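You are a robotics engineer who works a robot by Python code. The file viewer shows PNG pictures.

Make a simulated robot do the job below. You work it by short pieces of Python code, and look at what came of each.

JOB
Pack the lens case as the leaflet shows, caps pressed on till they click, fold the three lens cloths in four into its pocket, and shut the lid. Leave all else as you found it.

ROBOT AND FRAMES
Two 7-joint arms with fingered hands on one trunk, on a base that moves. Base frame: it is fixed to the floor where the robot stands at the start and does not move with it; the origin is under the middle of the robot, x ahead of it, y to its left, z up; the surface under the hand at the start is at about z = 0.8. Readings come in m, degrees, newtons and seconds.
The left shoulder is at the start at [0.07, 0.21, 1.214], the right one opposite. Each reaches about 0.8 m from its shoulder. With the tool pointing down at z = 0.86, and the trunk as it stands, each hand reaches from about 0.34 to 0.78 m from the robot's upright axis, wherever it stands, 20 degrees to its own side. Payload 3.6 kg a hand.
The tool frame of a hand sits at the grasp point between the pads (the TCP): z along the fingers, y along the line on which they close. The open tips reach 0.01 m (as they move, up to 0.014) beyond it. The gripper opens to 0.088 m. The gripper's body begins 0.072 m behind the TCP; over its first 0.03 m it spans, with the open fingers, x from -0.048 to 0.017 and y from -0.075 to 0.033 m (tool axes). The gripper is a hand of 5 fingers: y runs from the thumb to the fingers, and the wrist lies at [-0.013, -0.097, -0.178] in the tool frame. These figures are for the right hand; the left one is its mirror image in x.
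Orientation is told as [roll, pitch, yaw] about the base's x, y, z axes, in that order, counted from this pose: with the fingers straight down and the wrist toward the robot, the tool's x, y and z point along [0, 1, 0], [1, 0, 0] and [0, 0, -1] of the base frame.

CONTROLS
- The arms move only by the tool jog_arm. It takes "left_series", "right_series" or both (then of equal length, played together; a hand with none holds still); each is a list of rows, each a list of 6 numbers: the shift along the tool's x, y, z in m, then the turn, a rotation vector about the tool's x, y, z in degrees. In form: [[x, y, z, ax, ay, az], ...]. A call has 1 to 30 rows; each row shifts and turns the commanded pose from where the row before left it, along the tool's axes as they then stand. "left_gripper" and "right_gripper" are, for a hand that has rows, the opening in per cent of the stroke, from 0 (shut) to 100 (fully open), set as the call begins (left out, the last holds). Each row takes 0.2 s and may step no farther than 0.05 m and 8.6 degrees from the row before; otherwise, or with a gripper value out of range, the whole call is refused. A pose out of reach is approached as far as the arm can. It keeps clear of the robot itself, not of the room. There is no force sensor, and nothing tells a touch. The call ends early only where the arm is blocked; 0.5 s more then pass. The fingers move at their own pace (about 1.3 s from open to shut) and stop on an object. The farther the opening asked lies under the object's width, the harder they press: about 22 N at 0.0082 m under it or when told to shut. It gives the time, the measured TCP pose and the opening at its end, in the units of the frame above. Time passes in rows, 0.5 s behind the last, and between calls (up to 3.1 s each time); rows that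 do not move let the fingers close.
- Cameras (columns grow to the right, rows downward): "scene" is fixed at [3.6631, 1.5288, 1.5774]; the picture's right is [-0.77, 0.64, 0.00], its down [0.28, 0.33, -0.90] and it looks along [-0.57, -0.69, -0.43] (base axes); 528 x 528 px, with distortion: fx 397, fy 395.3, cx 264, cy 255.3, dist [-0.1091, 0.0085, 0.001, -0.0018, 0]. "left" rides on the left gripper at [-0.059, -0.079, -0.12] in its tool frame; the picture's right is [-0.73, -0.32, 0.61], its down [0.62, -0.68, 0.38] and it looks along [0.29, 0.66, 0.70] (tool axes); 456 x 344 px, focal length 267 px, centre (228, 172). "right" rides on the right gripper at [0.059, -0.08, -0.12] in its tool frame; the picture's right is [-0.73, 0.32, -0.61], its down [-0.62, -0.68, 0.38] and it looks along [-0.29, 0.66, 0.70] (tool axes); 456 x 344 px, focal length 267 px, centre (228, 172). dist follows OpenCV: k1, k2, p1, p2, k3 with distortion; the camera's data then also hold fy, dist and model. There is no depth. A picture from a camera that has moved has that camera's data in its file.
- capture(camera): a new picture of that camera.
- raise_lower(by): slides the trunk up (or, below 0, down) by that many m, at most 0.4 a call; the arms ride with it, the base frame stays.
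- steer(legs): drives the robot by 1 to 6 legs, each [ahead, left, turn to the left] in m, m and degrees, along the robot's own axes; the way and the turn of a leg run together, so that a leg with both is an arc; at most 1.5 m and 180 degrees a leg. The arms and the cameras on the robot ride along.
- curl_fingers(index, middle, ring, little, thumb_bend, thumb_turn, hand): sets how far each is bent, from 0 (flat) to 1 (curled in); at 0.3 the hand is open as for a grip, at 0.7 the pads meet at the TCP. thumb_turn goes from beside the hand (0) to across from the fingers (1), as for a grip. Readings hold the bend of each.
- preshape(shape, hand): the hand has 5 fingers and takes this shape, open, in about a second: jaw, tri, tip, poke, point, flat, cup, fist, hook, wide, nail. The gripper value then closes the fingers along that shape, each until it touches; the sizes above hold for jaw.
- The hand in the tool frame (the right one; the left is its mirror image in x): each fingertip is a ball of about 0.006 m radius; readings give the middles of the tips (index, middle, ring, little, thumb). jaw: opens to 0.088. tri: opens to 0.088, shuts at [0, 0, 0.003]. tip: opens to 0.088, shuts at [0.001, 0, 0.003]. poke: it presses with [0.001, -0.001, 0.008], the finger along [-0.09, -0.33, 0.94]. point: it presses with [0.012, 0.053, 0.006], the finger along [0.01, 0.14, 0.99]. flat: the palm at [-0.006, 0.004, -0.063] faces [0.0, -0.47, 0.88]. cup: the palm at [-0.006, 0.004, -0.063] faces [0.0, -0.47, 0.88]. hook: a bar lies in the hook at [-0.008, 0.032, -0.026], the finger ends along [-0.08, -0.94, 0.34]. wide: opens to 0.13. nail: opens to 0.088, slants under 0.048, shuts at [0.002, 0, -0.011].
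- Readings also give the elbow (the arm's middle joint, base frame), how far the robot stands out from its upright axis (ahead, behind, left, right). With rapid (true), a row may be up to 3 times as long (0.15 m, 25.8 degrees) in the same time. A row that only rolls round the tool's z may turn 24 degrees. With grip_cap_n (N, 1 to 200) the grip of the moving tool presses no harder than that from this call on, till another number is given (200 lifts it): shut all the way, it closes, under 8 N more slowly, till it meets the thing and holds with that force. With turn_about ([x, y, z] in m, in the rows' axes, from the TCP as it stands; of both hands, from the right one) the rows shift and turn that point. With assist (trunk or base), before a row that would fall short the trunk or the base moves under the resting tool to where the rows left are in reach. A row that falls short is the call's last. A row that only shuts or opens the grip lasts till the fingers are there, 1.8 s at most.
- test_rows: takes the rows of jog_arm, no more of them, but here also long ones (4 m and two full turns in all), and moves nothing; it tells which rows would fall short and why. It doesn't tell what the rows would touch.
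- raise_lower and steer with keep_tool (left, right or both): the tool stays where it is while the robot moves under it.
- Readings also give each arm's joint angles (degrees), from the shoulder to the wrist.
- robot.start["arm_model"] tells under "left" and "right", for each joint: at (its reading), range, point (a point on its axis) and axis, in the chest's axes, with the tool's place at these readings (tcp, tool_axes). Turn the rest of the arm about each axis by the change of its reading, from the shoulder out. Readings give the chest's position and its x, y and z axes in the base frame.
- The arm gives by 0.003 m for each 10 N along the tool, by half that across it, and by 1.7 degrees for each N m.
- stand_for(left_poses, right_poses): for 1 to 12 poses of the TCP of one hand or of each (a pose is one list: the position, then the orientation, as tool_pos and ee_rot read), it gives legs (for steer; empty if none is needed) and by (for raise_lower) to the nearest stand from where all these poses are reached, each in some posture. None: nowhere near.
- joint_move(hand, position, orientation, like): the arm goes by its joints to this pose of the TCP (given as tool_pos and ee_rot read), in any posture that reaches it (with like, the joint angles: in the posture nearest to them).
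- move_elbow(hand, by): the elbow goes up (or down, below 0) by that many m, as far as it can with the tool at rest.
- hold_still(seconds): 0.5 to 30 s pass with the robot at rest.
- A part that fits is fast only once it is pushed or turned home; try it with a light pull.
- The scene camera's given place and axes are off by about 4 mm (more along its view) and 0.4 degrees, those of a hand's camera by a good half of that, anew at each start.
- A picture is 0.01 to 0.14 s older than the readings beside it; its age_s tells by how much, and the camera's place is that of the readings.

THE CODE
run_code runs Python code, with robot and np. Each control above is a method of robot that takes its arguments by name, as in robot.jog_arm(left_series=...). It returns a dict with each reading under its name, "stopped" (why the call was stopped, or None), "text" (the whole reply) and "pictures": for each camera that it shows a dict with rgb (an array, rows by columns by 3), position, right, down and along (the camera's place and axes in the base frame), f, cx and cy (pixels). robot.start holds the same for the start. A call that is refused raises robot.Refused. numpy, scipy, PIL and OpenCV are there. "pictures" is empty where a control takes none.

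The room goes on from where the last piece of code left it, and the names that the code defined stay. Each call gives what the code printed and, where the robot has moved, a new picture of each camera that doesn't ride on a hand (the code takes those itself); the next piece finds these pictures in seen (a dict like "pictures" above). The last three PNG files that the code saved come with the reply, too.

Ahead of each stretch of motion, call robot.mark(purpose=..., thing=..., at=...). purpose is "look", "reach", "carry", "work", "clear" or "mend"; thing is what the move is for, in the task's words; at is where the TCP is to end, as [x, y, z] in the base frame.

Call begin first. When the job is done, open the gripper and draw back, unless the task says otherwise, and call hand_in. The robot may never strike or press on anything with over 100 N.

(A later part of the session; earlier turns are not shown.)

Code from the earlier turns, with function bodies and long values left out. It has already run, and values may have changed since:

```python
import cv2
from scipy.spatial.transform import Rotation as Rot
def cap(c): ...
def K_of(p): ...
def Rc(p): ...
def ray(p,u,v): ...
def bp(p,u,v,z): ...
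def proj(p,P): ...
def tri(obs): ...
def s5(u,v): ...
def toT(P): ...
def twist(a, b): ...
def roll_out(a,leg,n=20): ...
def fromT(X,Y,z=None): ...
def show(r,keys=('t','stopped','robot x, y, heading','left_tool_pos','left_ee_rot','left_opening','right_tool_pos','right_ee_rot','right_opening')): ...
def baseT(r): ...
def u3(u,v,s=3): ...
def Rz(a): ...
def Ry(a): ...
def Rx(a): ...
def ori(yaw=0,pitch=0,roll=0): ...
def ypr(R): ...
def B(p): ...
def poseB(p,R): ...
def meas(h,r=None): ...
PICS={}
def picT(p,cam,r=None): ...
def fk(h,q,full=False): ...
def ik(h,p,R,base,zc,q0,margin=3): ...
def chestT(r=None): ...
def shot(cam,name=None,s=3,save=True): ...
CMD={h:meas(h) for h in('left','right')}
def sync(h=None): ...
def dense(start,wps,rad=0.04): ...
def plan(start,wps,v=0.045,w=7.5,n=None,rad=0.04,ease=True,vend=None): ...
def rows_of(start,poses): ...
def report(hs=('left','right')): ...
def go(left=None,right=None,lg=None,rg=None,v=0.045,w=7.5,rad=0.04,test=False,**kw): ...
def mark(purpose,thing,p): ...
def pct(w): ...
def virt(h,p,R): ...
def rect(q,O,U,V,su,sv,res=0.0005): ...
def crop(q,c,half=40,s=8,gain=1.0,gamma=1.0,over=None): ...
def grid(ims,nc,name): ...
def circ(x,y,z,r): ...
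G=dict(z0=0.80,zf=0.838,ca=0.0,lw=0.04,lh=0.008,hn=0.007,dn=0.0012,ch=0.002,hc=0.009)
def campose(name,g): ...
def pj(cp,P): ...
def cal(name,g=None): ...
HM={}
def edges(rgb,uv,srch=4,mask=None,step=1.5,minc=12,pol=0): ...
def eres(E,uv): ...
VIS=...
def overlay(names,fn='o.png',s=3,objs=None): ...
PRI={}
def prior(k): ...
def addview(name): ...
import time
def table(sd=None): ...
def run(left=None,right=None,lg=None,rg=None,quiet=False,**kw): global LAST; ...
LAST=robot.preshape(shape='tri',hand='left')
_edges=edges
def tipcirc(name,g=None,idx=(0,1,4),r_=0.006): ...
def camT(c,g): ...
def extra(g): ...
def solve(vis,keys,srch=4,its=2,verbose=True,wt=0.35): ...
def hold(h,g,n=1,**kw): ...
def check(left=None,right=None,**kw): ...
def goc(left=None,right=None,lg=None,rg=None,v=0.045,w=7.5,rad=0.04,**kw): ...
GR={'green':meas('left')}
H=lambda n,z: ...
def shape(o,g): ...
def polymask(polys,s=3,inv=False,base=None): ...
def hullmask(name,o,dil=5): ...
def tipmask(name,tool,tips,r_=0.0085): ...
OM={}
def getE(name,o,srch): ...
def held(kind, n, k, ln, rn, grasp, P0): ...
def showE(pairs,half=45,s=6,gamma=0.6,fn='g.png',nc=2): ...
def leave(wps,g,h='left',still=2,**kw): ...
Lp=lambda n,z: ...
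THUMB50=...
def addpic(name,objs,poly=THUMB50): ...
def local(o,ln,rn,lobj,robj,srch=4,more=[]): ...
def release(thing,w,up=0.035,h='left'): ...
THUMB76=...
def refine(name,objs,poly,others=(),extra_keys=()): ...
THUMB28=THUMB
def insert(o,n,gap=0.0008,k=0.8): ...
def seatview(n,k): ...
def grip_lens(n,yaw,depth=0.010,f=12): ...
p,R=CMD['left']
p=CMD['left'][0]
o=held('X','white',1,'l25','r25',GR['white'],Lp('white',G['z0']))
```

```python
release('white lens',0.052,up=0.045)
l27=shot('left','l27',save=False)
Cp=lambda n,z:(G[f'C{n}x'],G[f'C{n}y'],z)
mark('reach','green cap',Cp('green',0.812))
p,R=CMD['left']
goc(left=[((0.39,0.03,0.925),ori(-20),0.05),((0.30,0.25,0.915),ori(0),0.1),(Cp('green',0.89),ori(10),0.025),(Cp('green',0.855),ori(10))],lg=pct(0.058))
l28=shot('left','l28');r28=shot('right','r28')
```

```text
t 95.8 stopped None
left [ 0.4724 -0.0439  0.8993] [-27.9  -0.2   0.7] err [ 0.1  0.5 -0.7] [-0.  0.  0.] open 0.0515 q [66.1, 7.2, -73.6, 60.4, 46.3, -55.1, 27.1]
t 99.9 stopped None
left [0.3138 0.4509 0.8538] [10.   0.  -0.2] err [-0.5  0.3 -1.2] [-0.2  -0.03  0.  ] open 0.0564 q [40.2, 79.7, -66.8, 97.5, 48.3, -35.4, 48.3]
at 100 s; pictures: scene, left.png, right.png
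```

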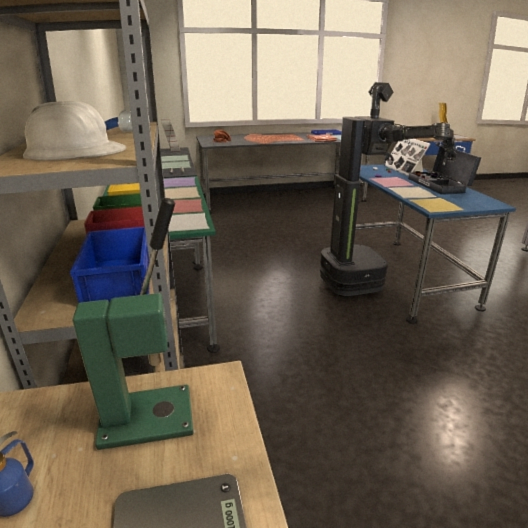

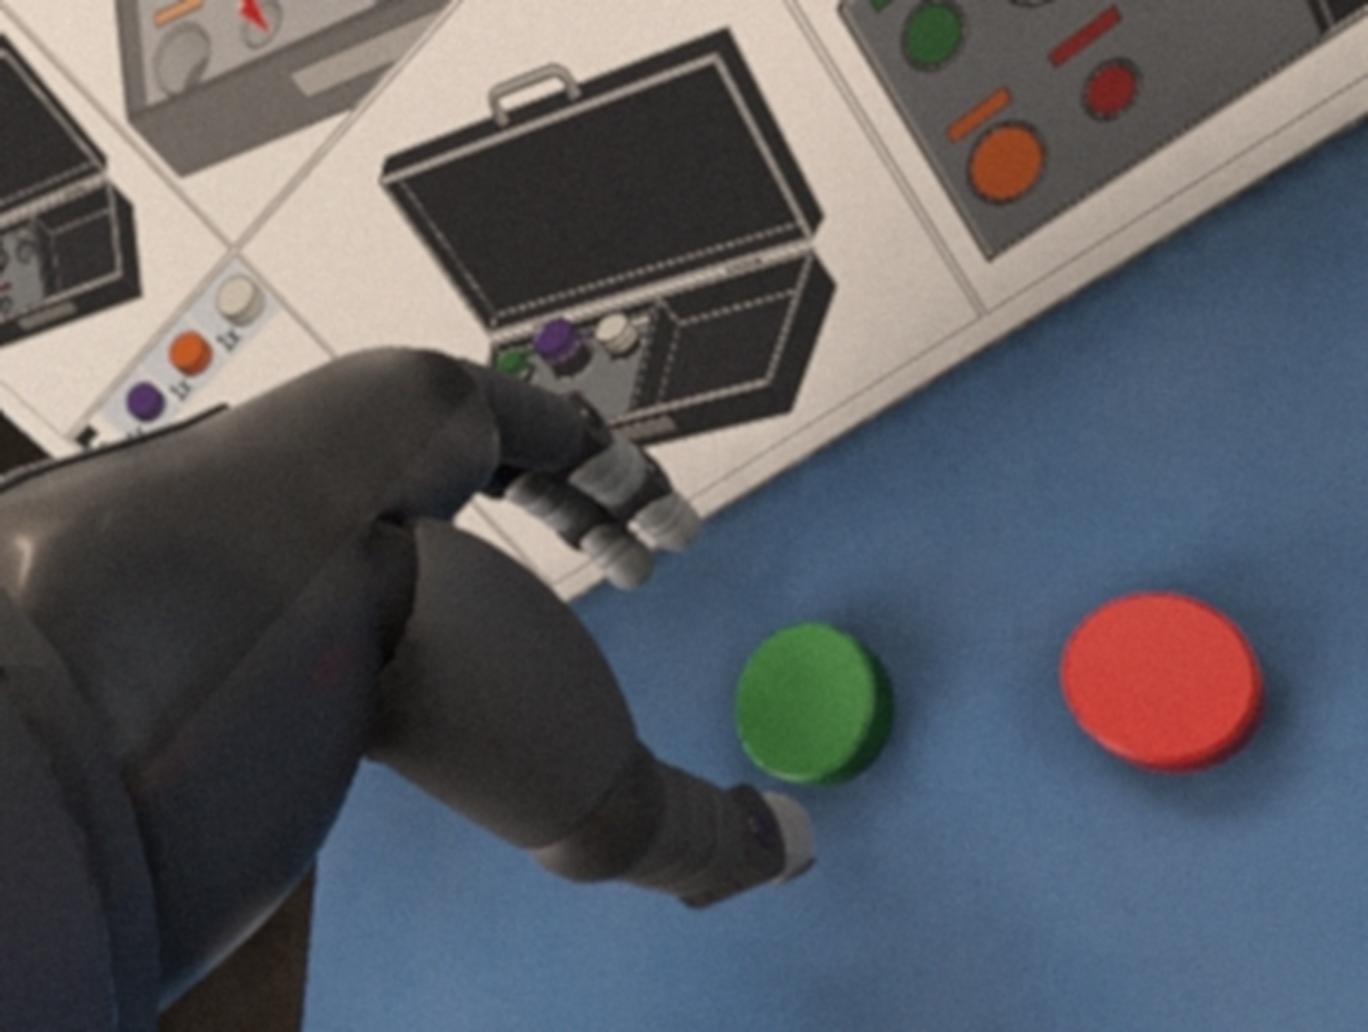

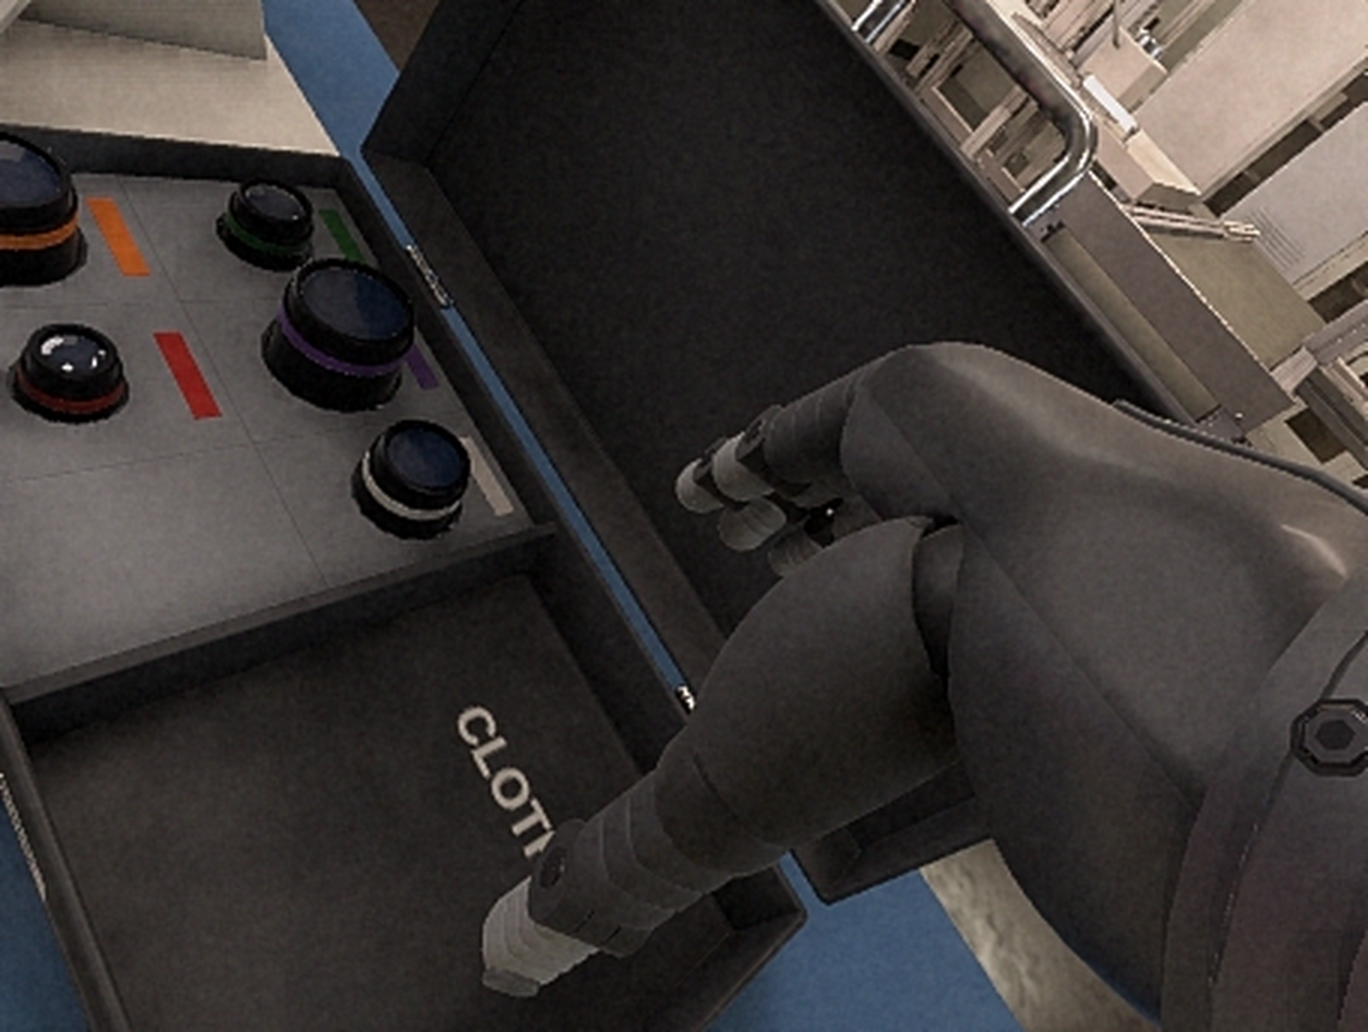

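```python
def chroma(rgb,n,bg='foam'):
    a=rgb.astype(float);R_,G_,B_=a[...,0],a[...,1],a[...,2];s=a.sum(2)+60
    if n=='green': c=(G_-B_ if bg=='table' else G_-(R_+B_)/2)/s
    elif n in('red','orange'): c=(R_-B_)/s
    elif n=='purple': c=((R_-G_) if bg=='table' else (R_+B_)/2-G_)/s
    else: c=((R_-B_)/s if bg=='table' else a.sum(2)/1500)
    return np.repeat((c*300)[...,None],3,2)
NAMES=('green','red','purple','orange','white')
G.update(ru=0.0115,rd=0.0165,rr=0.0,zfl=0.8095);PRI.update(rr=(0,0.0004),zfl=(0.8095,0.002))
for n in NAMES:
    G[f'S{n}x']=G[f'H{n}x'];G[f'S{n}y']=G[f'H{n}y'];G[f'S{n}z']=0.
    PRI[f'S{n}x']=(G[f'H{n}x'],0.0015);PRI[f'S{n}y']=(G[f'H{n}y'],0.0015);PRI[f'S{n}z']=(0,0.0003)
_shape2=shape
def shape(o,g):
    k=o[0]
    if k in 'RT':   # ring edges on table (R) or seated (T)
        n=o[1:-1];h_=g[f'L{n}h']-g['r'+o[-1]];r_=g[f'L{n}r']+g['rr']
        if k=='R': return circ(g[f'L{n}x'],g[f'L{n}y'],g['z0']+h_,r_)
        return circ(g[f'S{n}x'],g[f'S{n}y'],g['zfl']+g[f'S{n}z']+h_,r_)
    if k=='S':
        n=o[1:];x,y,z=g[o+'x'],g[o+'y'],g['zfl']+g[o+'z']+g[f'L{n}h'];r_=g[f'L{n}r']
        return np.vstack([circ(x,y,z-0.02,r_),circ(x,y,z-g['hn'],r_),circ(x,y,z,r_-g['dn'])])
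    return _shape2(o,g)
_getE=getE
def getE(name,o,srch):
    k=o[0]
    if k not in 'RTSCY': return _getE(name,o,srch)
    cp=campose(name,G);q=PICS[name];mask=OM.get((name,o),q.get('mask',HM[q['cam']]))
    S=shape(o,G);c=S.mean(0);up=np.diff(pj(cp,[c,c+[0,0,0.01]]),axis=0)[0];un=up/np.linalg.norm(up)
    if k in 'RT':
        n=o[1:-1];a=q['rgb'].astype(float)
        im=np.repeat({'green':a[...,1]*1.5-a[...,2]*.75-a[...,0]*.5,'red':a[...,0]-a[...,1]*.7,'orange':a[...,0]-a[...,2]*.7,'purple':a[...,0]*.7+a[...,2]*.7-a[...,1],'white':a[...,1]}[n][...,None],3,2)
        E=_edges(im,pj(cp,S),srch,mask,minc=4,pol=1 if o[-1]=='u' else -1)
        return E[E[:,2:]@un<-0.35] if len(E) else E
    if k=='S':
        E=_edges(q['rgb'],pj(cp,S),srch,mask,minc=6,pol=1)
        return E[E[:,2:]@un>0.3] if len(E) else E
    n=o[1:].rstrip('0123456789')
    if k=='C' and np.linalg.norm(up)<5: return _getE(name,o,srch)
    return _edges(chroma(q['rgb'],n,'table' if k=='C' else 'foam'),pj(cp,S),srch,mask,minc=4,pol=-1)
for name,n in(('l7','green'),('l11','red'),('l11','purple'),('l15','purple'),('l19','orange'),('l23','white')):
    VIS[name]=VIS[name]+[f'R{n}u',f'R{n}d']
VIS['l19']+=['Cred','Cpurple'];VIS['l23']+=['Cred','Cpurple','Corange']
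addpic('l28',['Cgreen','Cred'],THUMB50)
addpic('r28',[f'{k}{n}{s}' for n in NAMES for k,s in(('S',''),('T','u'),('T','d'))]+['Bred','Borange'])
# earlier views that show seated lenses
VIS['l21']=['Bwhite','Bred','Hwhite']+[f'{k}{n}{s}' for n in('purple','red') for k,s in(('S',''),('T','u'),('T','d'))]
VIS['l17']=['Bwhite','Bred','Hwhite']+[f'{k}{n}{s}' for n in('green',) for k,s in(('S',''),('T','u'),('T','d'))]
addpic('l27',['Bwhite']+[f'{k}{n}{s}' for n in('white',) for k,s in(('S',''),('T','u'),('T','d'))],THUMB50)
showE([('l7',['Rgreenu','Rgreend']),('l23',['Rwhiteu','Rwhited']),('l11',['Rpurpleu','Rpurpled']),('r28',['Sgreen','Tgreenu','Tgreend']),('l21',['Sred','Tredu','Tredd']),('l27',['Swhite','Twhiteu','Twhited'])],half=42,s=6,nc=3)
```

```text
at 100 s; pictures: g.png
```

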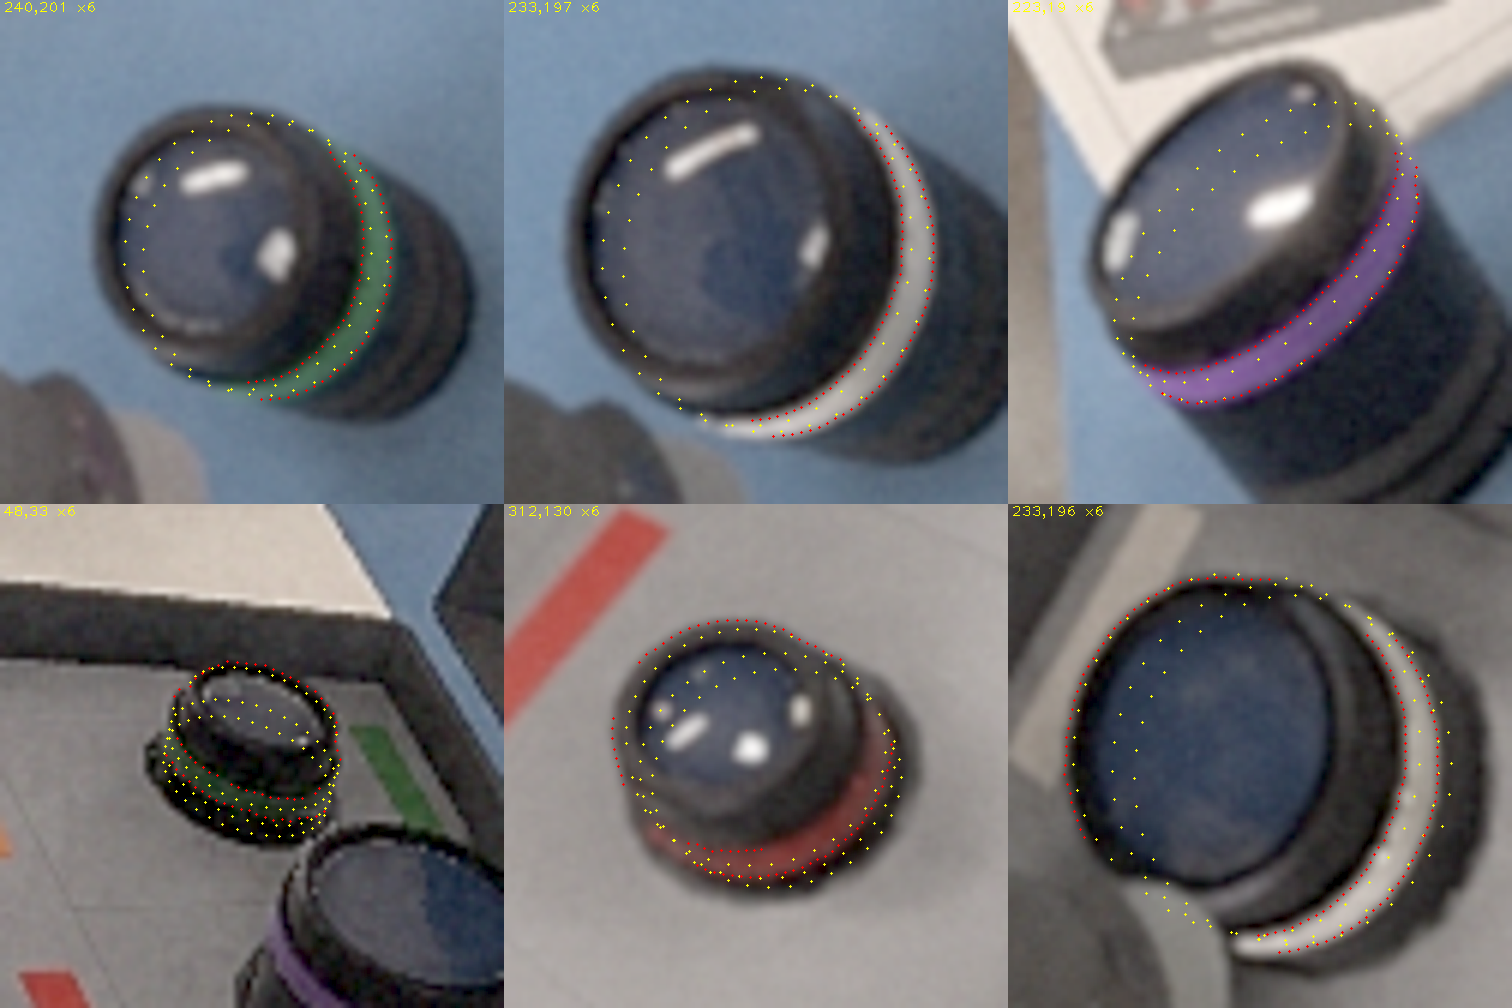

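```python
import scipy.sparse as sp
def solve(vis,keys,srch=4,its=2,verbose=True,wt=0.35):
    # Gauss-Newton with per-observation dependence for speed
    for it in range(its):
        OBS=[]
        for name,objs in vis.items():
            for o in objs:
                E=getE(name,o,srch if it<max(1,its-2) else min(srch,2.5))
                if len(E)>4: OBS.append((name,o,E))
        x0=np.array([G[k] for k in keys]);K={k:i for i,k in enumerate(keys)}
        class Rec(dict):
            def __getitem__(s,k): s.used.add(k);return dict.__getitem__(s,k)
        for gn in range(5):
            Js=[];rs=[]
            cpd={}
            for name in vis:
                g=Rec(G);g.used=set();cp=campose(name,g);d={}
                for k in g.used&K.keys():
                    g2=dict(G);g2[k]+=1e-5;d[k]=campose(name,g2)
                cpd[name]=(cp,d)
            shd={}
            for name,o,E in OBS:
                if o not in shd:
                    g=Rec(G);g.used=set();S=shape(o,g);d={}
                    for k in g.used&K.keys():
                        g2=dict(G);g2[k]+=1e-5;d[k]=shape(o,g2)
                    shd[o]=(S,d)
                S,ds=shd[o];cp,dc=cpd[name]
                e=eres(E,pj(cp,S));J=np.zeros((len(e),len(keys)))
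                for k,c2 in dc.items(): J[:,K[k]]+=(eres(E,pj(c2,S))-e)/1e-5
                for k,S2 in ds.items(): J[:,K[k]]+=(eres(E,pj(cp,S2))-e)/1e-5
                w=wt*(0.6 if o[0]=='B' else 1)/0.4/(1+(e/0.4)**2)**0.35
                Js.append(J*w[:,None]);rs.append(e*w)
            e=extra(G);J=np.zeros((len(e),len(keys)))
            for k in keys:
                if k[:-1] in('left','right'):
                    g2=dict(G);g2[k]+=1e-5;J[:,K[k]]=(extra(g2)-e)/1e-5
            Js.append(J);rs.append(e)
            pr=np.array([prior(k) or (a,0.02) for k,a in zip(keys,x0)]);x=np.array([G[k] for k in keys])
            Js.append(np.diag(1/pr[:,1]));rs.append((x-pr[:,0])/pr[:,1])
            J=np.vstack(Js);r_=np.concatenate(rs);A=J.T@J
            x=x-np.linalg.solve(A,J.T@r_);G.update(zip(keys,map(float,x)))
    sd=dict(zip(keys,np.sqrt(np.diag(np.linalg.inv(A)))))
    if verbose:
        for name in vis:
            cp=campose(name,G);print(name,' '.join(f"{o}:{len(E)}/{np.median(np.abs(eres(E,pj(cp,shape(o,G))))):.2f}" for n,o,E in OBS if n==name))
    return sd
VIS['l9']=[o for o in VIS['l9'] if o[0]!='X'];VIS['r9']=[o for o in VIS['r9'] if o[0]!='X']
t0=time.time();sd=solve(VIS,[k for k in G if k[0] not in 'XY' and (k[0]!='v' or k[1:-2] in VIS)],srch=3,its=3);print(time.time()-t0)
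table(sd)
for n in NAMES: print(n,'seated',[round(G[f'S{n}{s}']*1000,1) for s in 'xyz'],'off',[round((G[f'S{n}{s}']-G[f'H{n}{s}'])*1000,1) for s in 'xy'],'top',G['zfl']+G[f'S{n}z']+G[f'L{n}h'])
showE([('l28',['Cgreen']),('l28',['Cred']),('l23',['Cpurple'])],half=45,s=6,nc=3)
```

```text
l2 Lgreen:68/0.21 Lorange:84/0.20 Lwhite:80/0.19 Lpurple:68/0.27 Lred:46/0.28 Cgreen:21/0.13 Cred:20/0.10 Cwhite:27/0.18 Corange:38/0.06
r2 Lgreen:68/0.11 Cred:27/0.14 Cgreen:19/0.09 Cpurple:37/0.15 Hgreen:29/0.13 Horange:44/0.13 Bgreen:24/0.23 Borange:28/0.10
l3 Lgreen:74/0.11 Cgreen:28/0.13 Cred:27/0.12 Cwhite:15/0.17 Lorange:58/0.13 Hgreen:51/0.34 Bgreen:44/0.17 Borange:37/0.12 Bpurple:41/0.21
l4 Lgreen:54/0.08 Cgreen:29/0.14 Cred:30/0.10
r3 Hgreen:35/0.21 Hpurple:89/0.14 Hwhite:64/0.13 Bgreen:49/0.13 Bpurple:44/0.14 Bwhite:41/0.07 Bred:49/0.09
r4 Hgreen:51/0.12 Hpurple:80/0.17 Hwhite:66/0.14 Hred:63/0.08 Horange:41/0.10 Bgreen:33/0.07 Bpurple:36/0.11 Bwhite:39/0.08 Bred:46/0.06 Borange:42/0.14
l7 Lgreen:122/0.14 Rgreenu:37/0.17 Rgreend:36/0.18
l9 Hgreen:58/0.32 Hpurple:152/0.22 Horange:65/0.24 Hwhite:127/0.17 Bgreen:6/0.16 Bred:97/0.17 Bpurple:73/0.11 Borange:107/0.15 Bwhite:78/0.21
r9 Hgreen:46/0.17 Hred:63/0.07 Hpurple:80/0.14 Horange:41/0.12 Hwhite:66/0.24 Bgreen:29/0.11 Bred:46/0.11 Bpurple:36/0.06 Borange:42/0.08 Bwhite:39/0.06
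l11 Lred:110/0.08 Lpurple:155/0.12 Cwhite:106/0.20 Cgreen:39/0.32 Rredu:32/0.24 Rredd:32/0.12 Rpurpleu:44/0.22 Rpurpled:43/0.27
l15 Lpurple:161/0.10 Rpurpleu:59/0.13 Rpurpled:57/0.17
l19 Lorange:160/0.11 Rorangeu:52/0.22 Roranged:51/0.17 Cred:55/0.19 Cpurple:19/0.38
l23 Lwhite:148/0.15 Rwhiteu:47/0.16 Rwhited:46/0.19 Cred:48/0.17 Cpurple:150/0.18 Corange:43/0.08
l28 Cgreen:100/0.17 Cred:132/0.18
r28 Sgreen:26/0.20 Tgreenu:23/0.39 Tgreend:22/0.47 Sred:30/0.10 Tredu:26/0.24 Tredd:26/0.22 Spurple:37/0.24 Tpurpleu:35/0.40 Tpurpled:34/0.12 Sorange:15/0.18 Torangeu:16/0.24 Toranged:16/0.52 Swhite:30/0.07 Twhiteu:27/0.17 Twhited:26/0.22 Bred:46/0.10 Borange:42/0.13
l21 Bwhite:57/0.16 Bred:74/0.17 Hwhite:85/0.27 Spurple:37/0.51 Tpurpleu:44/0.12 Tpurpled:43/0.12 Sred:38/0.09 Tredu:33/0.25 Tredd:33/0.31
l17 Bwhite:67/0.18 Bred:104/0.19 Hwhite:110/0.19 Sgreen:24/0.13 Tgreenu:24/0.07 Tgreend:27/0.22
l27 Bwhite:59/0.19 Swhite:44/0.09 Twhiteu:46/0.16 Twhited:46/0.22
5.157062768936157
L green x=226.5(0.4) y=296.7(0.4) r=17.6(0.1) h=46.8(0.5)
L red x=150.6(0.5) y=616.3(0.5) r=14.7(0.1) h=42.7(0.5)
L purple x=316.2(0.5) y=591.6(0.5) r=26.6(0.1) h=62.7(0.3)
L orange x=170.6(0.4) y=376.3(0.4) r=23.6(0.1) h=56.6(0.4)
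L white x=82.1(0.5) y=407.3(0.4) r=20.7(0.1) h=51.6(0.5)
C green x=315.3(0.5) y=450.5(0.5) r=18.3(0.1)
C red x=289.7(0.5) y=382.1(0.4) r=15.5(0.1)
C purple x=119.9(0.4) y=271.2(0.5) r=27.4(0.1)
C orange x=69.5(0.7) y=527.5(0.6) r=24.8(0.4)
C white x=221.9(0.5) y=495.0(0.5) r=22.5(0.1)
H green x=474.6(0.5) y=105.7(0.4) r=18.9(0.1)
H red x=372.8(0.4) y=33.2(0.4) r=16.0(0.1)
H purple x=472.6(0.5) y=31.0(0.4) r=28.2(0.1)
H orange x=374.8(0.5) y=108.3(0.4) r=25.0(0.2)
H white x=470.8(0.5) y=-43.9(0.4) r=22.1(0.1)
{'z0': 802.06, 'zf': 835.64, 'ca': -33.01, 'lw': 43.94, 'lh': 9.87, 'hn': 7.91, 'dn': 2.03, 'ch': 2.02, 'hc': 9.78, 'left0': -3.7, 'left1': -4.52, 'left2': -0.61, 'left3': 1.11, 'left4': 0.57, 'left5': 3.76, 'right0': -2.84, 'right1': 0.13, 'right2': -2.66, 'right3': 3.71, 'right4': 5.09, 'right5': -2.42, 'b2_0': -1.9, 'b2_1': -1.68, 'b2_2': 0.05, 'b2_3': 0.4, 'b2_4': 0.15, 'b2_5': 3.42, 'Xgreen1x': 473.15, 'Xgreen1y': 103.41, 'Xgreen1z': 871.89, 'Xgreen1a': -0.91, 'Xgreen1b': 0.8, 'Xred1x': 369.94, 'Xred1y': 31.88, 'Xred1z': 869.6, 'Xred1a': 4.32, 'Xred1b': 10.04, 'Xpurple1x': 468.28, 'Xpurple1y': 29.79, 'Xpurple1z': 874.78, 'Xpurple1a': -30.15, 'Xpurple1b': 25.48, 'Xorange1x': 372.14, 'Xorange1y': 109.94, 'Xorange1z': 873.25, 'Xorange1a': 36.46, 'Xorange1b': -11.46, 'Xwhite1x': 469.72, 'Xwhite1y': -42.56, 'Xwhite1z': 870.63, 'Xwhite1a': -25.34, 'Xwhite1b': 35.26, 'ru': 8.86, 'rd': 17.04, 'rr': 0.14, 'zfl': 811.42, 'Sgreenx': 475.05, 'Sgreeny': 106.33, 'Sgreenz': -0.02, 'Sredx': 373.58, 'Sredy': 33.55, 'Sredz': 0.09, 'Spurplex': 472.84, 'Spurpley': 30.27, 'Spurplez': 0.03, 'Sorangex': 373.1, 'Sorangey': 107.73, 'Sorangez': -0.05, 'Swhitex': 470.25, 'Swhitey': -43.64, 'Swhitez': -0.01}
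green seated [475.1, 106.3, -0.0] off [0.5, 0.6] top 0.8582012218254205
red seated [373.6, 33.5, 0.1] off [0.8, 0.3] top 0.8542437188926215
purple seated [472.8, 30.3, 0.0] off [0.2, -0.7] top 0.8741488709040024
orange seated [373.1, 107.7, -0.0] off [-1.7, -0.6] top 0.8679368062770535
white seated [470.3, -43.6, -0.0] off [-0.6, 0.3] top 0.8630170397119341
at 100 s; pictures: g.png
```

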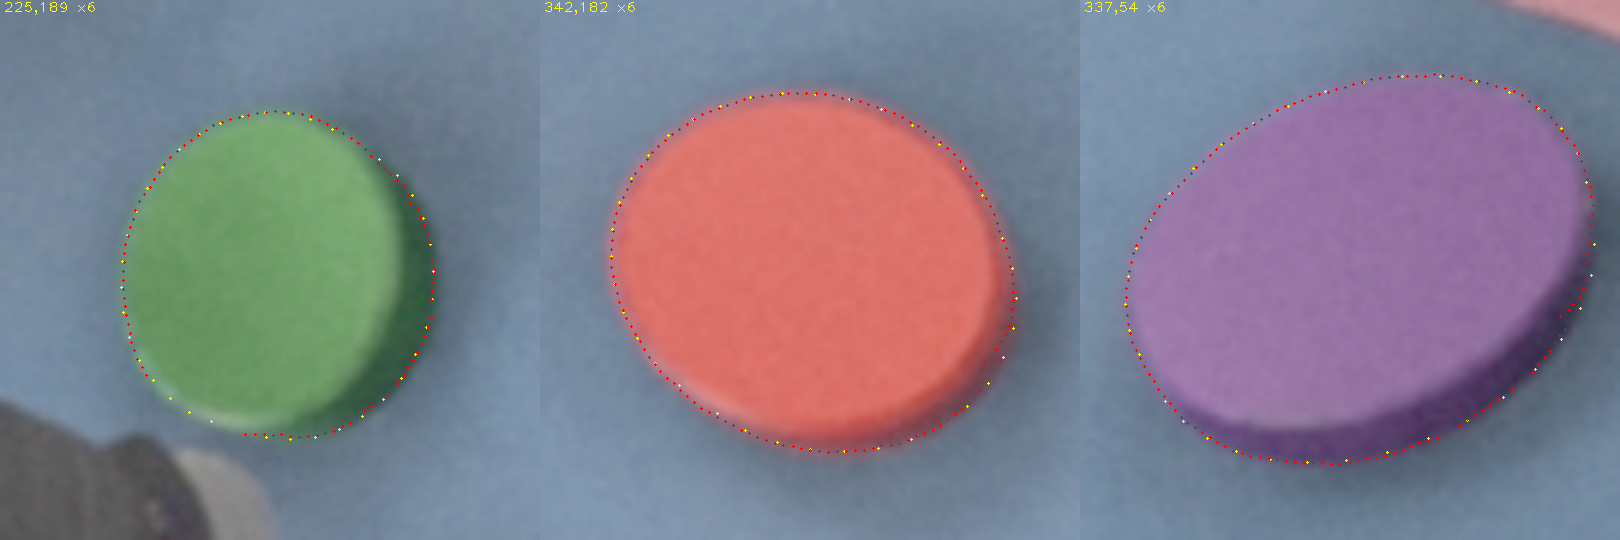

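```python
def grip_cap(n,yaw,f=14,z=0.8115):
    sync('left')
    goc(left=[(Cp(n,z),ori(yaw))],v=0.02)
    hold('left',0,n=3,grip_cap_n=f)
    print(LAST['left_fingertips']);GR['c'+n]=meas('left')
    if not abs(LAST['left_opening']-(2*G[f'C{n}r']-0.005))<0.008: raise RuntimeError('odd grip')
Sp=lambda n,z:(G[f'S{n}x'],G[f'S{n}y'],z)
TOP=lambda n:G['zfl']+G[f'L{n}h']
grip_cap('green',10)
l29=shot('left','l29',save=False)
grid([crop(cal('l29'),Cp('green',0.81),70,6,gamma=0.7,over=[(shape('Cgreen',G)[::2],(255,255,0))])],1,'g.png')
```

```text
t 101.5 stopped None
left [0.3158 0.4501 0.8116] [ 9.9 -0.2  0.2] err [ 0.5 -0.4  0.1] [ 0.23 -0.16 -0.1 ] open 0.0564 q [39.5, 75.2, -70.9, 91.9, 42.1, -31.2, 52.6]
t 103.9 stopped None
left [0.3158 0.4504 0.8117] [ 9.9 -0.2  0.2] err [ 0.5 -0.2  0.2] [ 0.23 -0.16 -0.1 ] open 0.0281 q [39.5, 75.2, -70.9, 91.9, 42.1, -31.2, 52.6]
[[-0.0076, 0.0202, 0.0044], [0.0068, 0.0214, 0.0027], [0.0215, -0.0044, -0.0544], [0.031, -0.0059, -0.0598], [-0.0003, -0.0229, 0.003]]
at 104 s; pictures: scene, g.png
```

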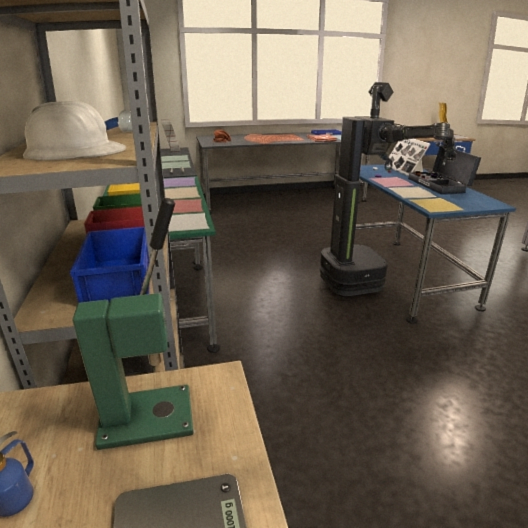

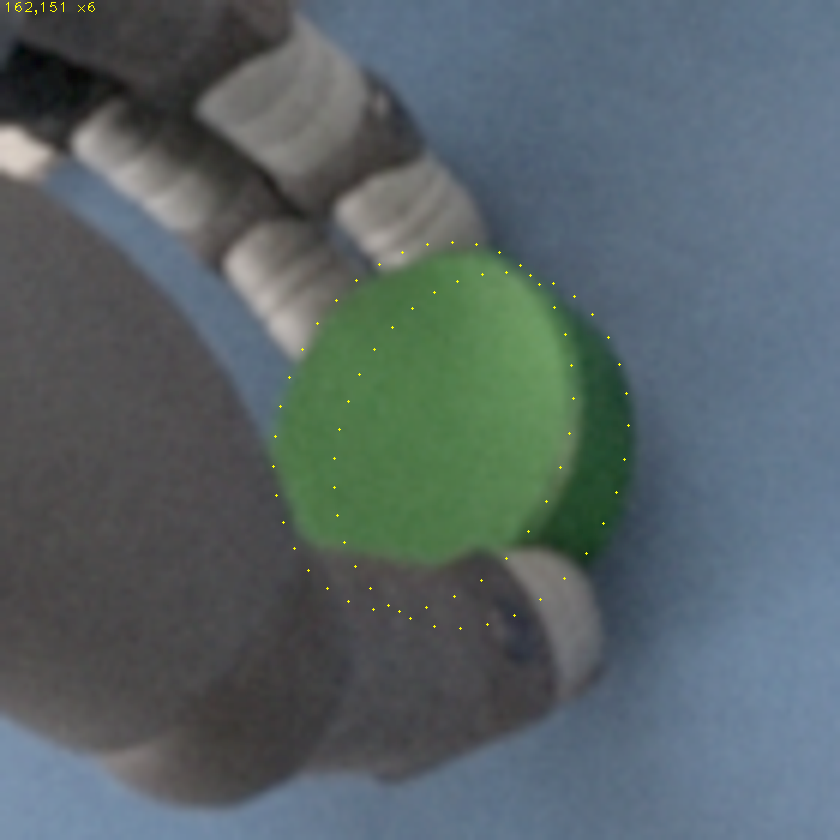

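```python
mark('carry','green cap',Sp('green',0.859))
sync('left');p=CMD['left'][0]
goc(left=[((p[0],p[1],0.89),ori(10),0.035),((0.345,0.21,0.91),ori(-8),0.1),(Sp('green',0.912),ori(-20),0.02),(Sp('green',TOP('green')+0.031),ori(-20))])
print(LAST['left_fingertips'])
l30=shot('left','l30');r30=shot('right','r30',save=False)
THUMB=THUMB28
seat=lambda *ns:[f'{k}{n}{s}' for n in ns for k,s in(('S',''),('T','u'),('T','d'))]
o=held('Y','green',1,'l30','r30',GR['cgreen'],Cp('green',G['z0']))
vis=local(o,'l30','r30',seat('green','purple')+['Bred','Borange','Bwhite'],seat('green','red','white')+['Bred','Borange'],srch=4,more=['Sgreenx','Sgreeny'])
print(Sp('green',TOP('green')))
showE([('l30',[o]+seat('green')),('r30',[o]+seat('green'))],half=55,s=7)
```

```text
t 107.4 stopped None
left [0.4764 0.1056 0.889 ] [-19.9   0.    0.1] err [ 1.4 -0.7 -0.2] [ 0.09 -0.03  0.1 ] open 0.0282 q [62.7, 27.7, -71.4, 73.2, 49.2, -53.8, 27.6]
[[-0.0079, 0.0192, 0.0033], [0.0084, 0.0197, 0.0027], [0.0205, -0.0042, -0.0545], [0.0311, -0.0054, -0.0586], [0.0017, -0.0222, 0.0014]]
expected Ygreen1 [0.4761 0.106  0.8794] [-0.026   0.2221]
l30 Ygreen1:41/0.55 Tgreenu:36/0.16 Tgreend:40/0.20 Spurple:66/0.17 Tpurpleu:73/0.24 Tpurpled:69/0.15 Bred:103/0.15 Borange:115/0.21 Bwhite:70/0.28
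r30 Ygreen1:41/0.28 Tgreenu:22/0.29 Tgreend:22/0.31 Sred:30/0.11 Tredu:26/0.26 Tredd:26/0.13 Swhite:31/0.10 Twhiteu:26/0.23 Twhited:26/0.20 Bred:46/0.14 Borange:42/0.21
Ygreen1 [474.0, 106.8, 878.9] [ 1. -1.] sd [0.5, 0.3, 0.5, 23.7, 30.2]
l30 [0.08, -0.33, 0.01, -0.45, 0.27, 0.38]
r30 [0.05, 0.14, -0.01, 0.13, -0.06, 0.01]
(0.4752281558302575, 0.10652152361740759, 0.8582178823052132)
at 107 s; pictures: scene, left.png, g.png
```

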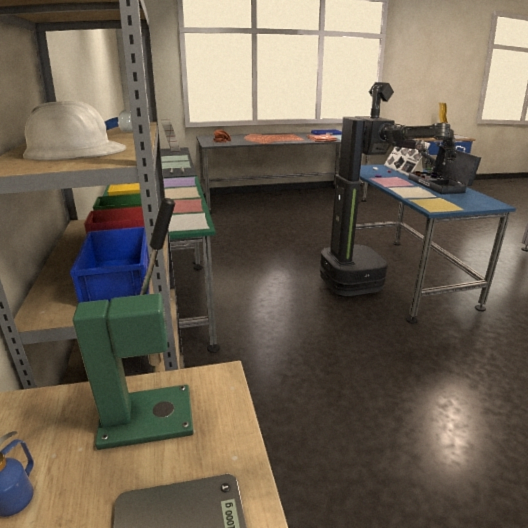

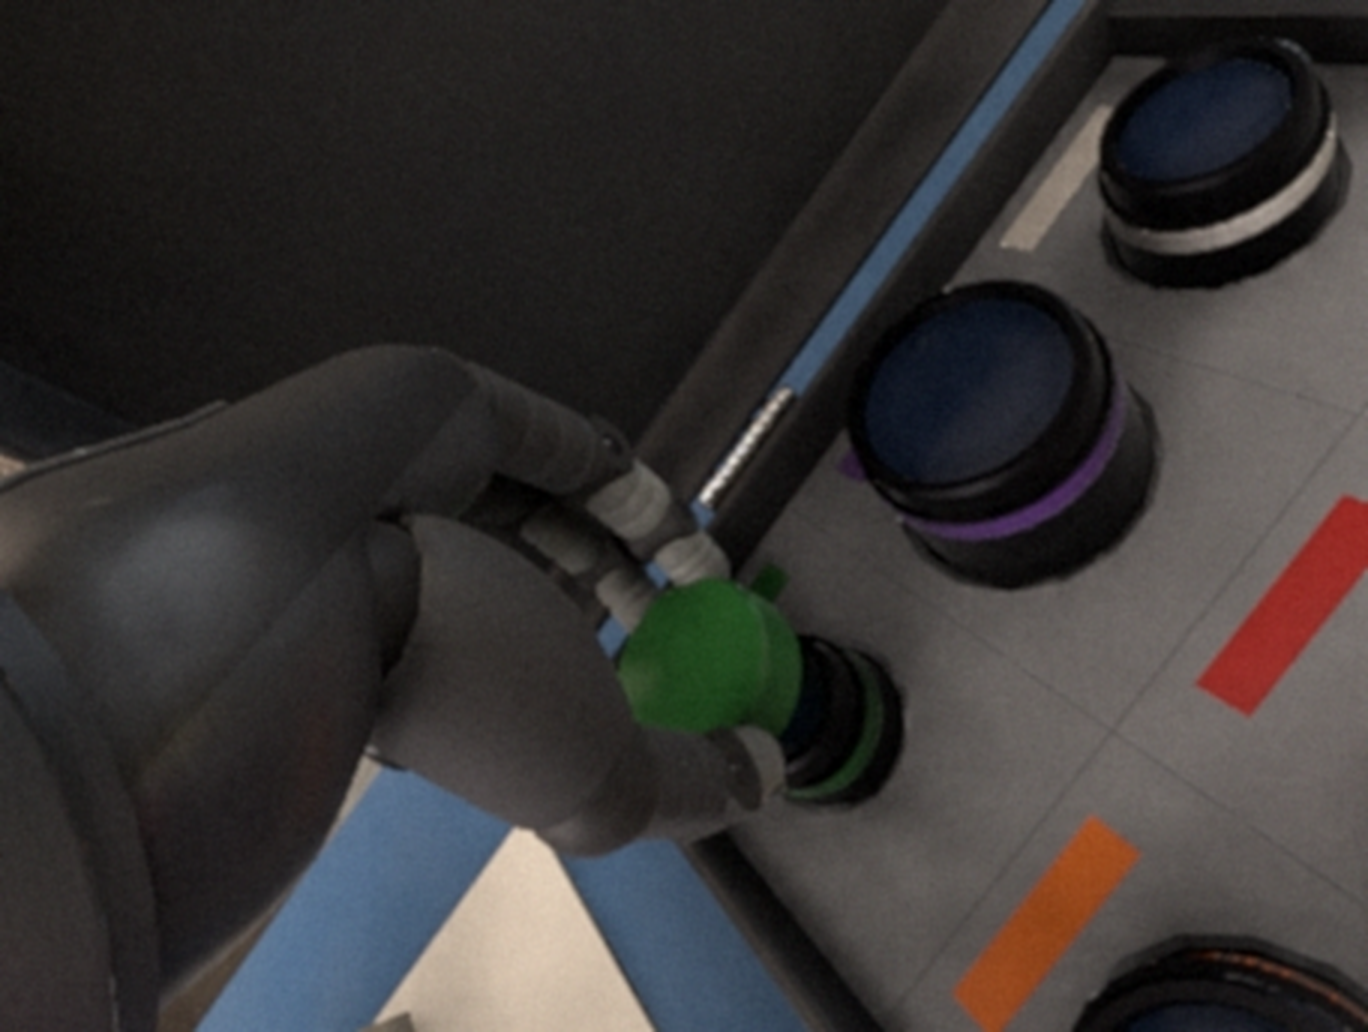

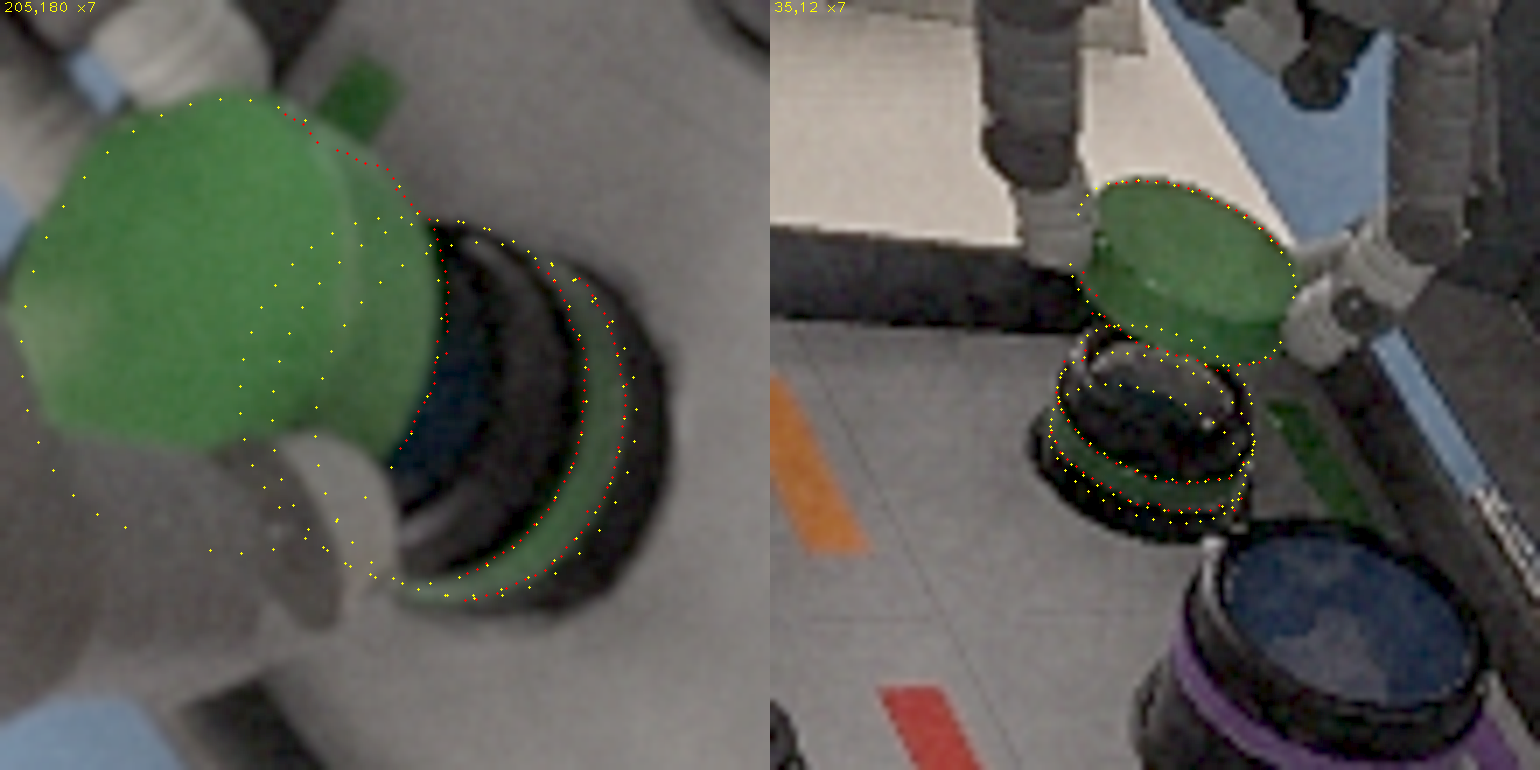

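```python
def lchroma(rgb,n):
    a=rgb.astype(float);R_,G_,B_=a[...,0],a[...,1],a[...,2]
    c={'green':G_-0.5*R_-0.5*B_,'red':R_-G_,'orange':R_-B_,'purple':0.5*R_+0.5*B_-G_,'white':G_}[n]
    return np.repeat(c[...,None],3,2)
_getE2=getE
def getE(name,o,srch):
    if o[0]!='Y': return _getE2(name,o,srch)
    cp=campose(name,G);q=PICS[name];mask=OM.get((name,o),q.get('mask',HM[q['cam']]))
    return _edges(lchroma(q['rgb'],o[1:].rstrip('0123456789')),pj(cp,shape(o,G)),srch,mask,minc=4,pol=-1)
def capmask(o,ln,poly):
    q=PICS[ln];p,R=q['tool'];cp=campose(ln,G);m=polymask([poly])
    for i in(0,1):
        c=p+R@(q['tips'][i]+[0,-0.002,-0.004]);d=(c-cp[0])@cp[1][:,2]
        cv2.circle(m,tuple(int(round(x)) for x in pj(cp,c)[0]),int(0.0045*267/d),1,-1)
    OM[(ln,o)]=m
TH28=[(0,480),(400,505),(500,530),(590,605),(618,665),(645,718),(700,728),(765,715),(795,760),(770,815),(700,850),(590,865),(380,775),(0,1032)]
capmask(o,'l30',TH28)
vis=local(o,'l30','r30',seat('green','purple')+['Bred','Borange','Bwhite'],seat('green','red','white')+['Bred','Borange'],srch=4,more=['Sgreenx','Sgreeny'])
print(Sp('green',TOP('green')))
showE([('l30',[o]),('r30',[o])],half=45,s=8)
```

```text
l30 Ygreen1:59/0.30 Tgreenu:36/0.16 Tgreend:40/0.20 Spurple:66/0.16 Tpurpleu:73/0.26 Tpurpled:69/0.15 Bred:103/0.15 Borange:115/0.21 Bwhite:70/0.27
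r30 Ygreen1:42/0.17 Tgreenu:22/0.26 Tgreend:22/0.35 Sred:30/0.13 Tredu:26/0.24 Tredd:26/0.14 Swhite:31/0.12 Twhiteu:26/0.21 Twhited:26/0.20 Bred:46/0.14 Borange:42/0.19
Ygreen1 [475.0, 106.5, 879.3] [ 1.  -2.6] sd [0.4, 0.2, 0.5, 22.2, 21.4]
l30 [0.1, -0.34, -0.03, -0.43, 0.3, 0.24]
r30 [0.02, 0.11, 0.03, 0.2, -0.11, -0.01]
(0.47522884465538695, 0.1065049839793105, 0.8582178823052132)
at 107 s; pictures: g.png
```

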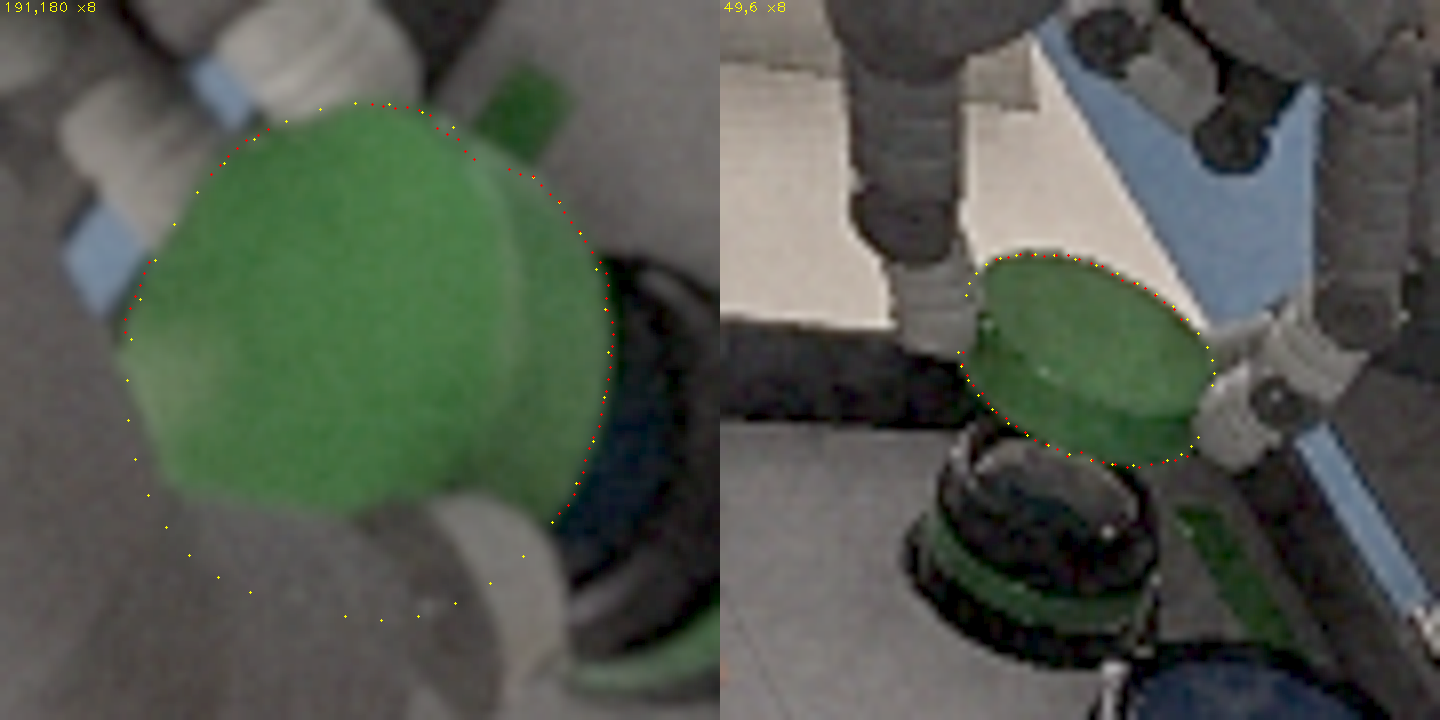

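```python
PRESS={}
def capon(o,n,over=0.004,k=0.5,f=22):
    sync('left');p,R=CMD['left']
    P=np.array([G[o+s] for s in 'xyz']);Q=Rot.from_rotvec([-k*G[o+'a'],-k*G[o+'b'],0]).as_matrix()
    def at(z): return (np.array([G[f'S{n}x'],G[f'S{n}y'],z])+Q@(p-P),Q@R)
    zs=TOP(n)-0.008
    a=at(TOP(n)+0.003);b=at(zs-over);PRESS[n]=at(zs)
    ps=plan(CMD['left'],[a],v=0.009,ease=False)+plan(a,[b],v=0.004,ease=False)+[b]
    mark('work',f'{n} cap',PRESS[n][0])
    run(left=ps,lg=0,grip_cap_n=f);print(LAST['left_fingertips'],'TCP above seated pose (mm):',(meas('left')[0]-PRESS[n][0])*1000)
capon(o,'green')
def capview(n,k,rv=True):
    ln,rn=f'l{k}',f'r{k}';shot('left',ln,save=False);shot('right',rn,save=False)
    S=np.vstack([circ(G[f'S{n}x'],G[f'S{n}y'],TOP(n)-0.008+h_,G[f'C{n}r'])[::3] for h_ in(0,G['hc'])])
    grid([crop(cal(ln),Sp(n,TOP(n)),60,6,gamma=0.6,over=[(S,(255,255,0))]),crop(cal(rn),Sp(n,TOP(n)),36,10,gamma=0.6,over=[(S,(255,255,0))])],2,'g.png')
capview('green',31)
```

```text
t 109.5 stopped None
left [0.4767 0.1057 0.8606] [-19.9   0.8  -0.9] err [-0.2  0.   4.7] [-0.18 -0.21  0.01] open 0.027 q [60.6, 25.7, -71.4, 68.1, 50.0, -50.4, 25.0]
[[-0.0079, 0.0192, 0.0033], [0.0067, 0.0198, 0.0035], [0.0205, -0.0042, -0.0545], [0.0311, -0.0054, -0.0586], [0.0004, -0.0219, 0.002]] TCP above seated pose (mm): [-0.1945  0.0318  0.7388]
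at 109 s; pictures: scene, g.png
```

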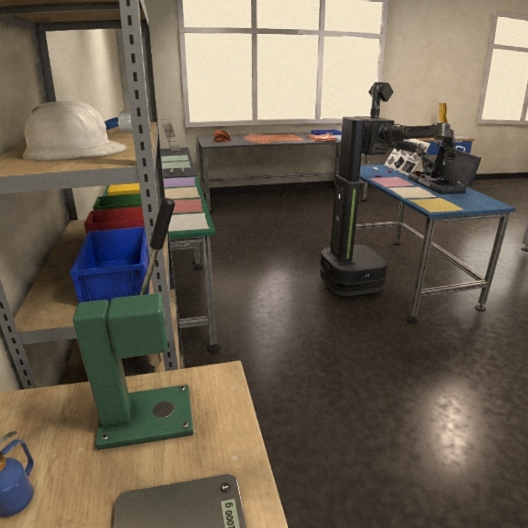

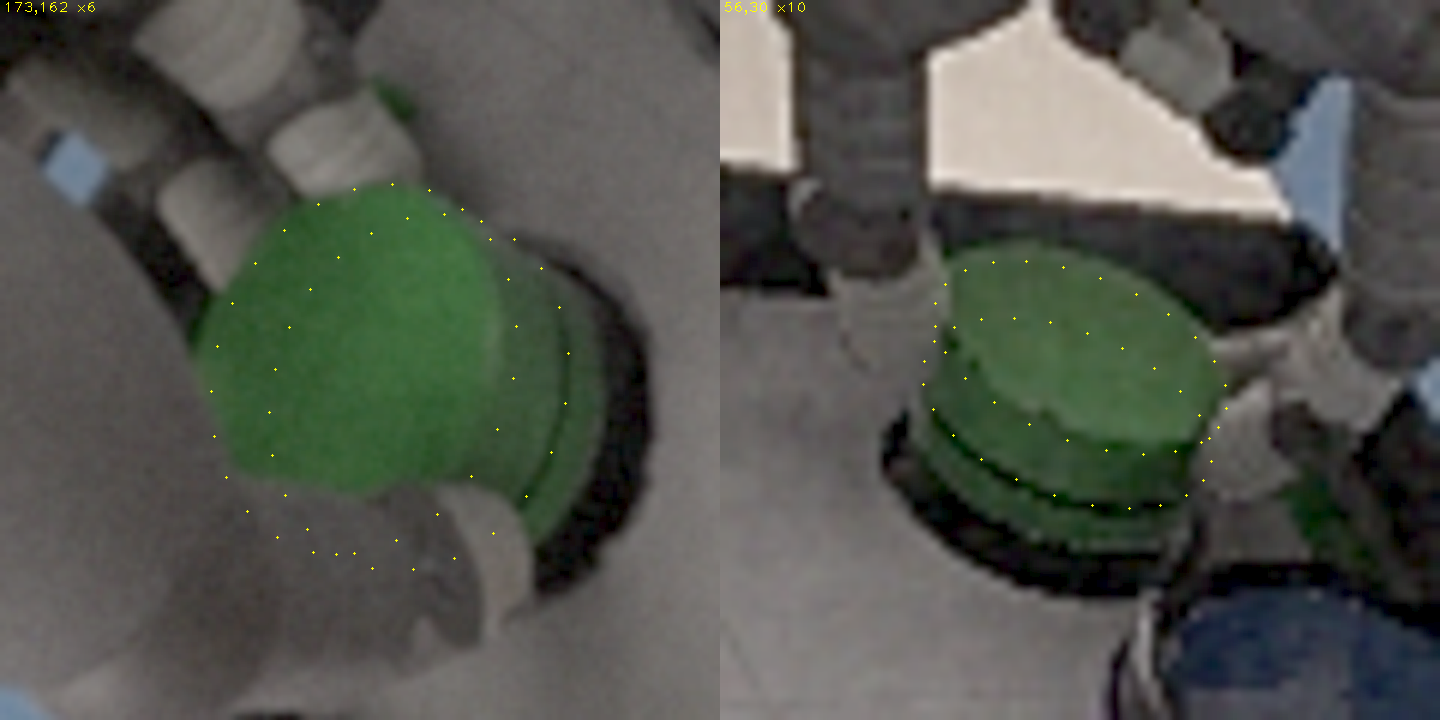

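```python
p,R=CMD['left']
run(left=[(p-[0,0,0.002],R),(p-[0,0,0.0035],R),(p-[0,0,0.0035],R)])
print(LAST['left_fingertips'],(meas('left')[0]-PRESS['green'][0])*1000)
capview('green',32)
```

```text
t 110.1 stopped None
left [0.4768 0.1055 0.8592] [-19.9   0.6  -0.9] err [-0.1 -0.2  6.8] [-0.25 -0.4   0.01] open 0.0269 q [60.4, 25.6, -71.3, 67.9, 49.9, -50.1, 25.0]
[[-0.0079, 0.018, 0.0033], [0.0075, 0.0201, 0.002], [0.0205, -0.0042, -0.0545], [0.0311, -0.0054, -0.0586], [0.0004, -0.0219, 0.002]] [-0.0602 -0.2364 -0.6612]
at 110 s; pictures: scene, g.png
```

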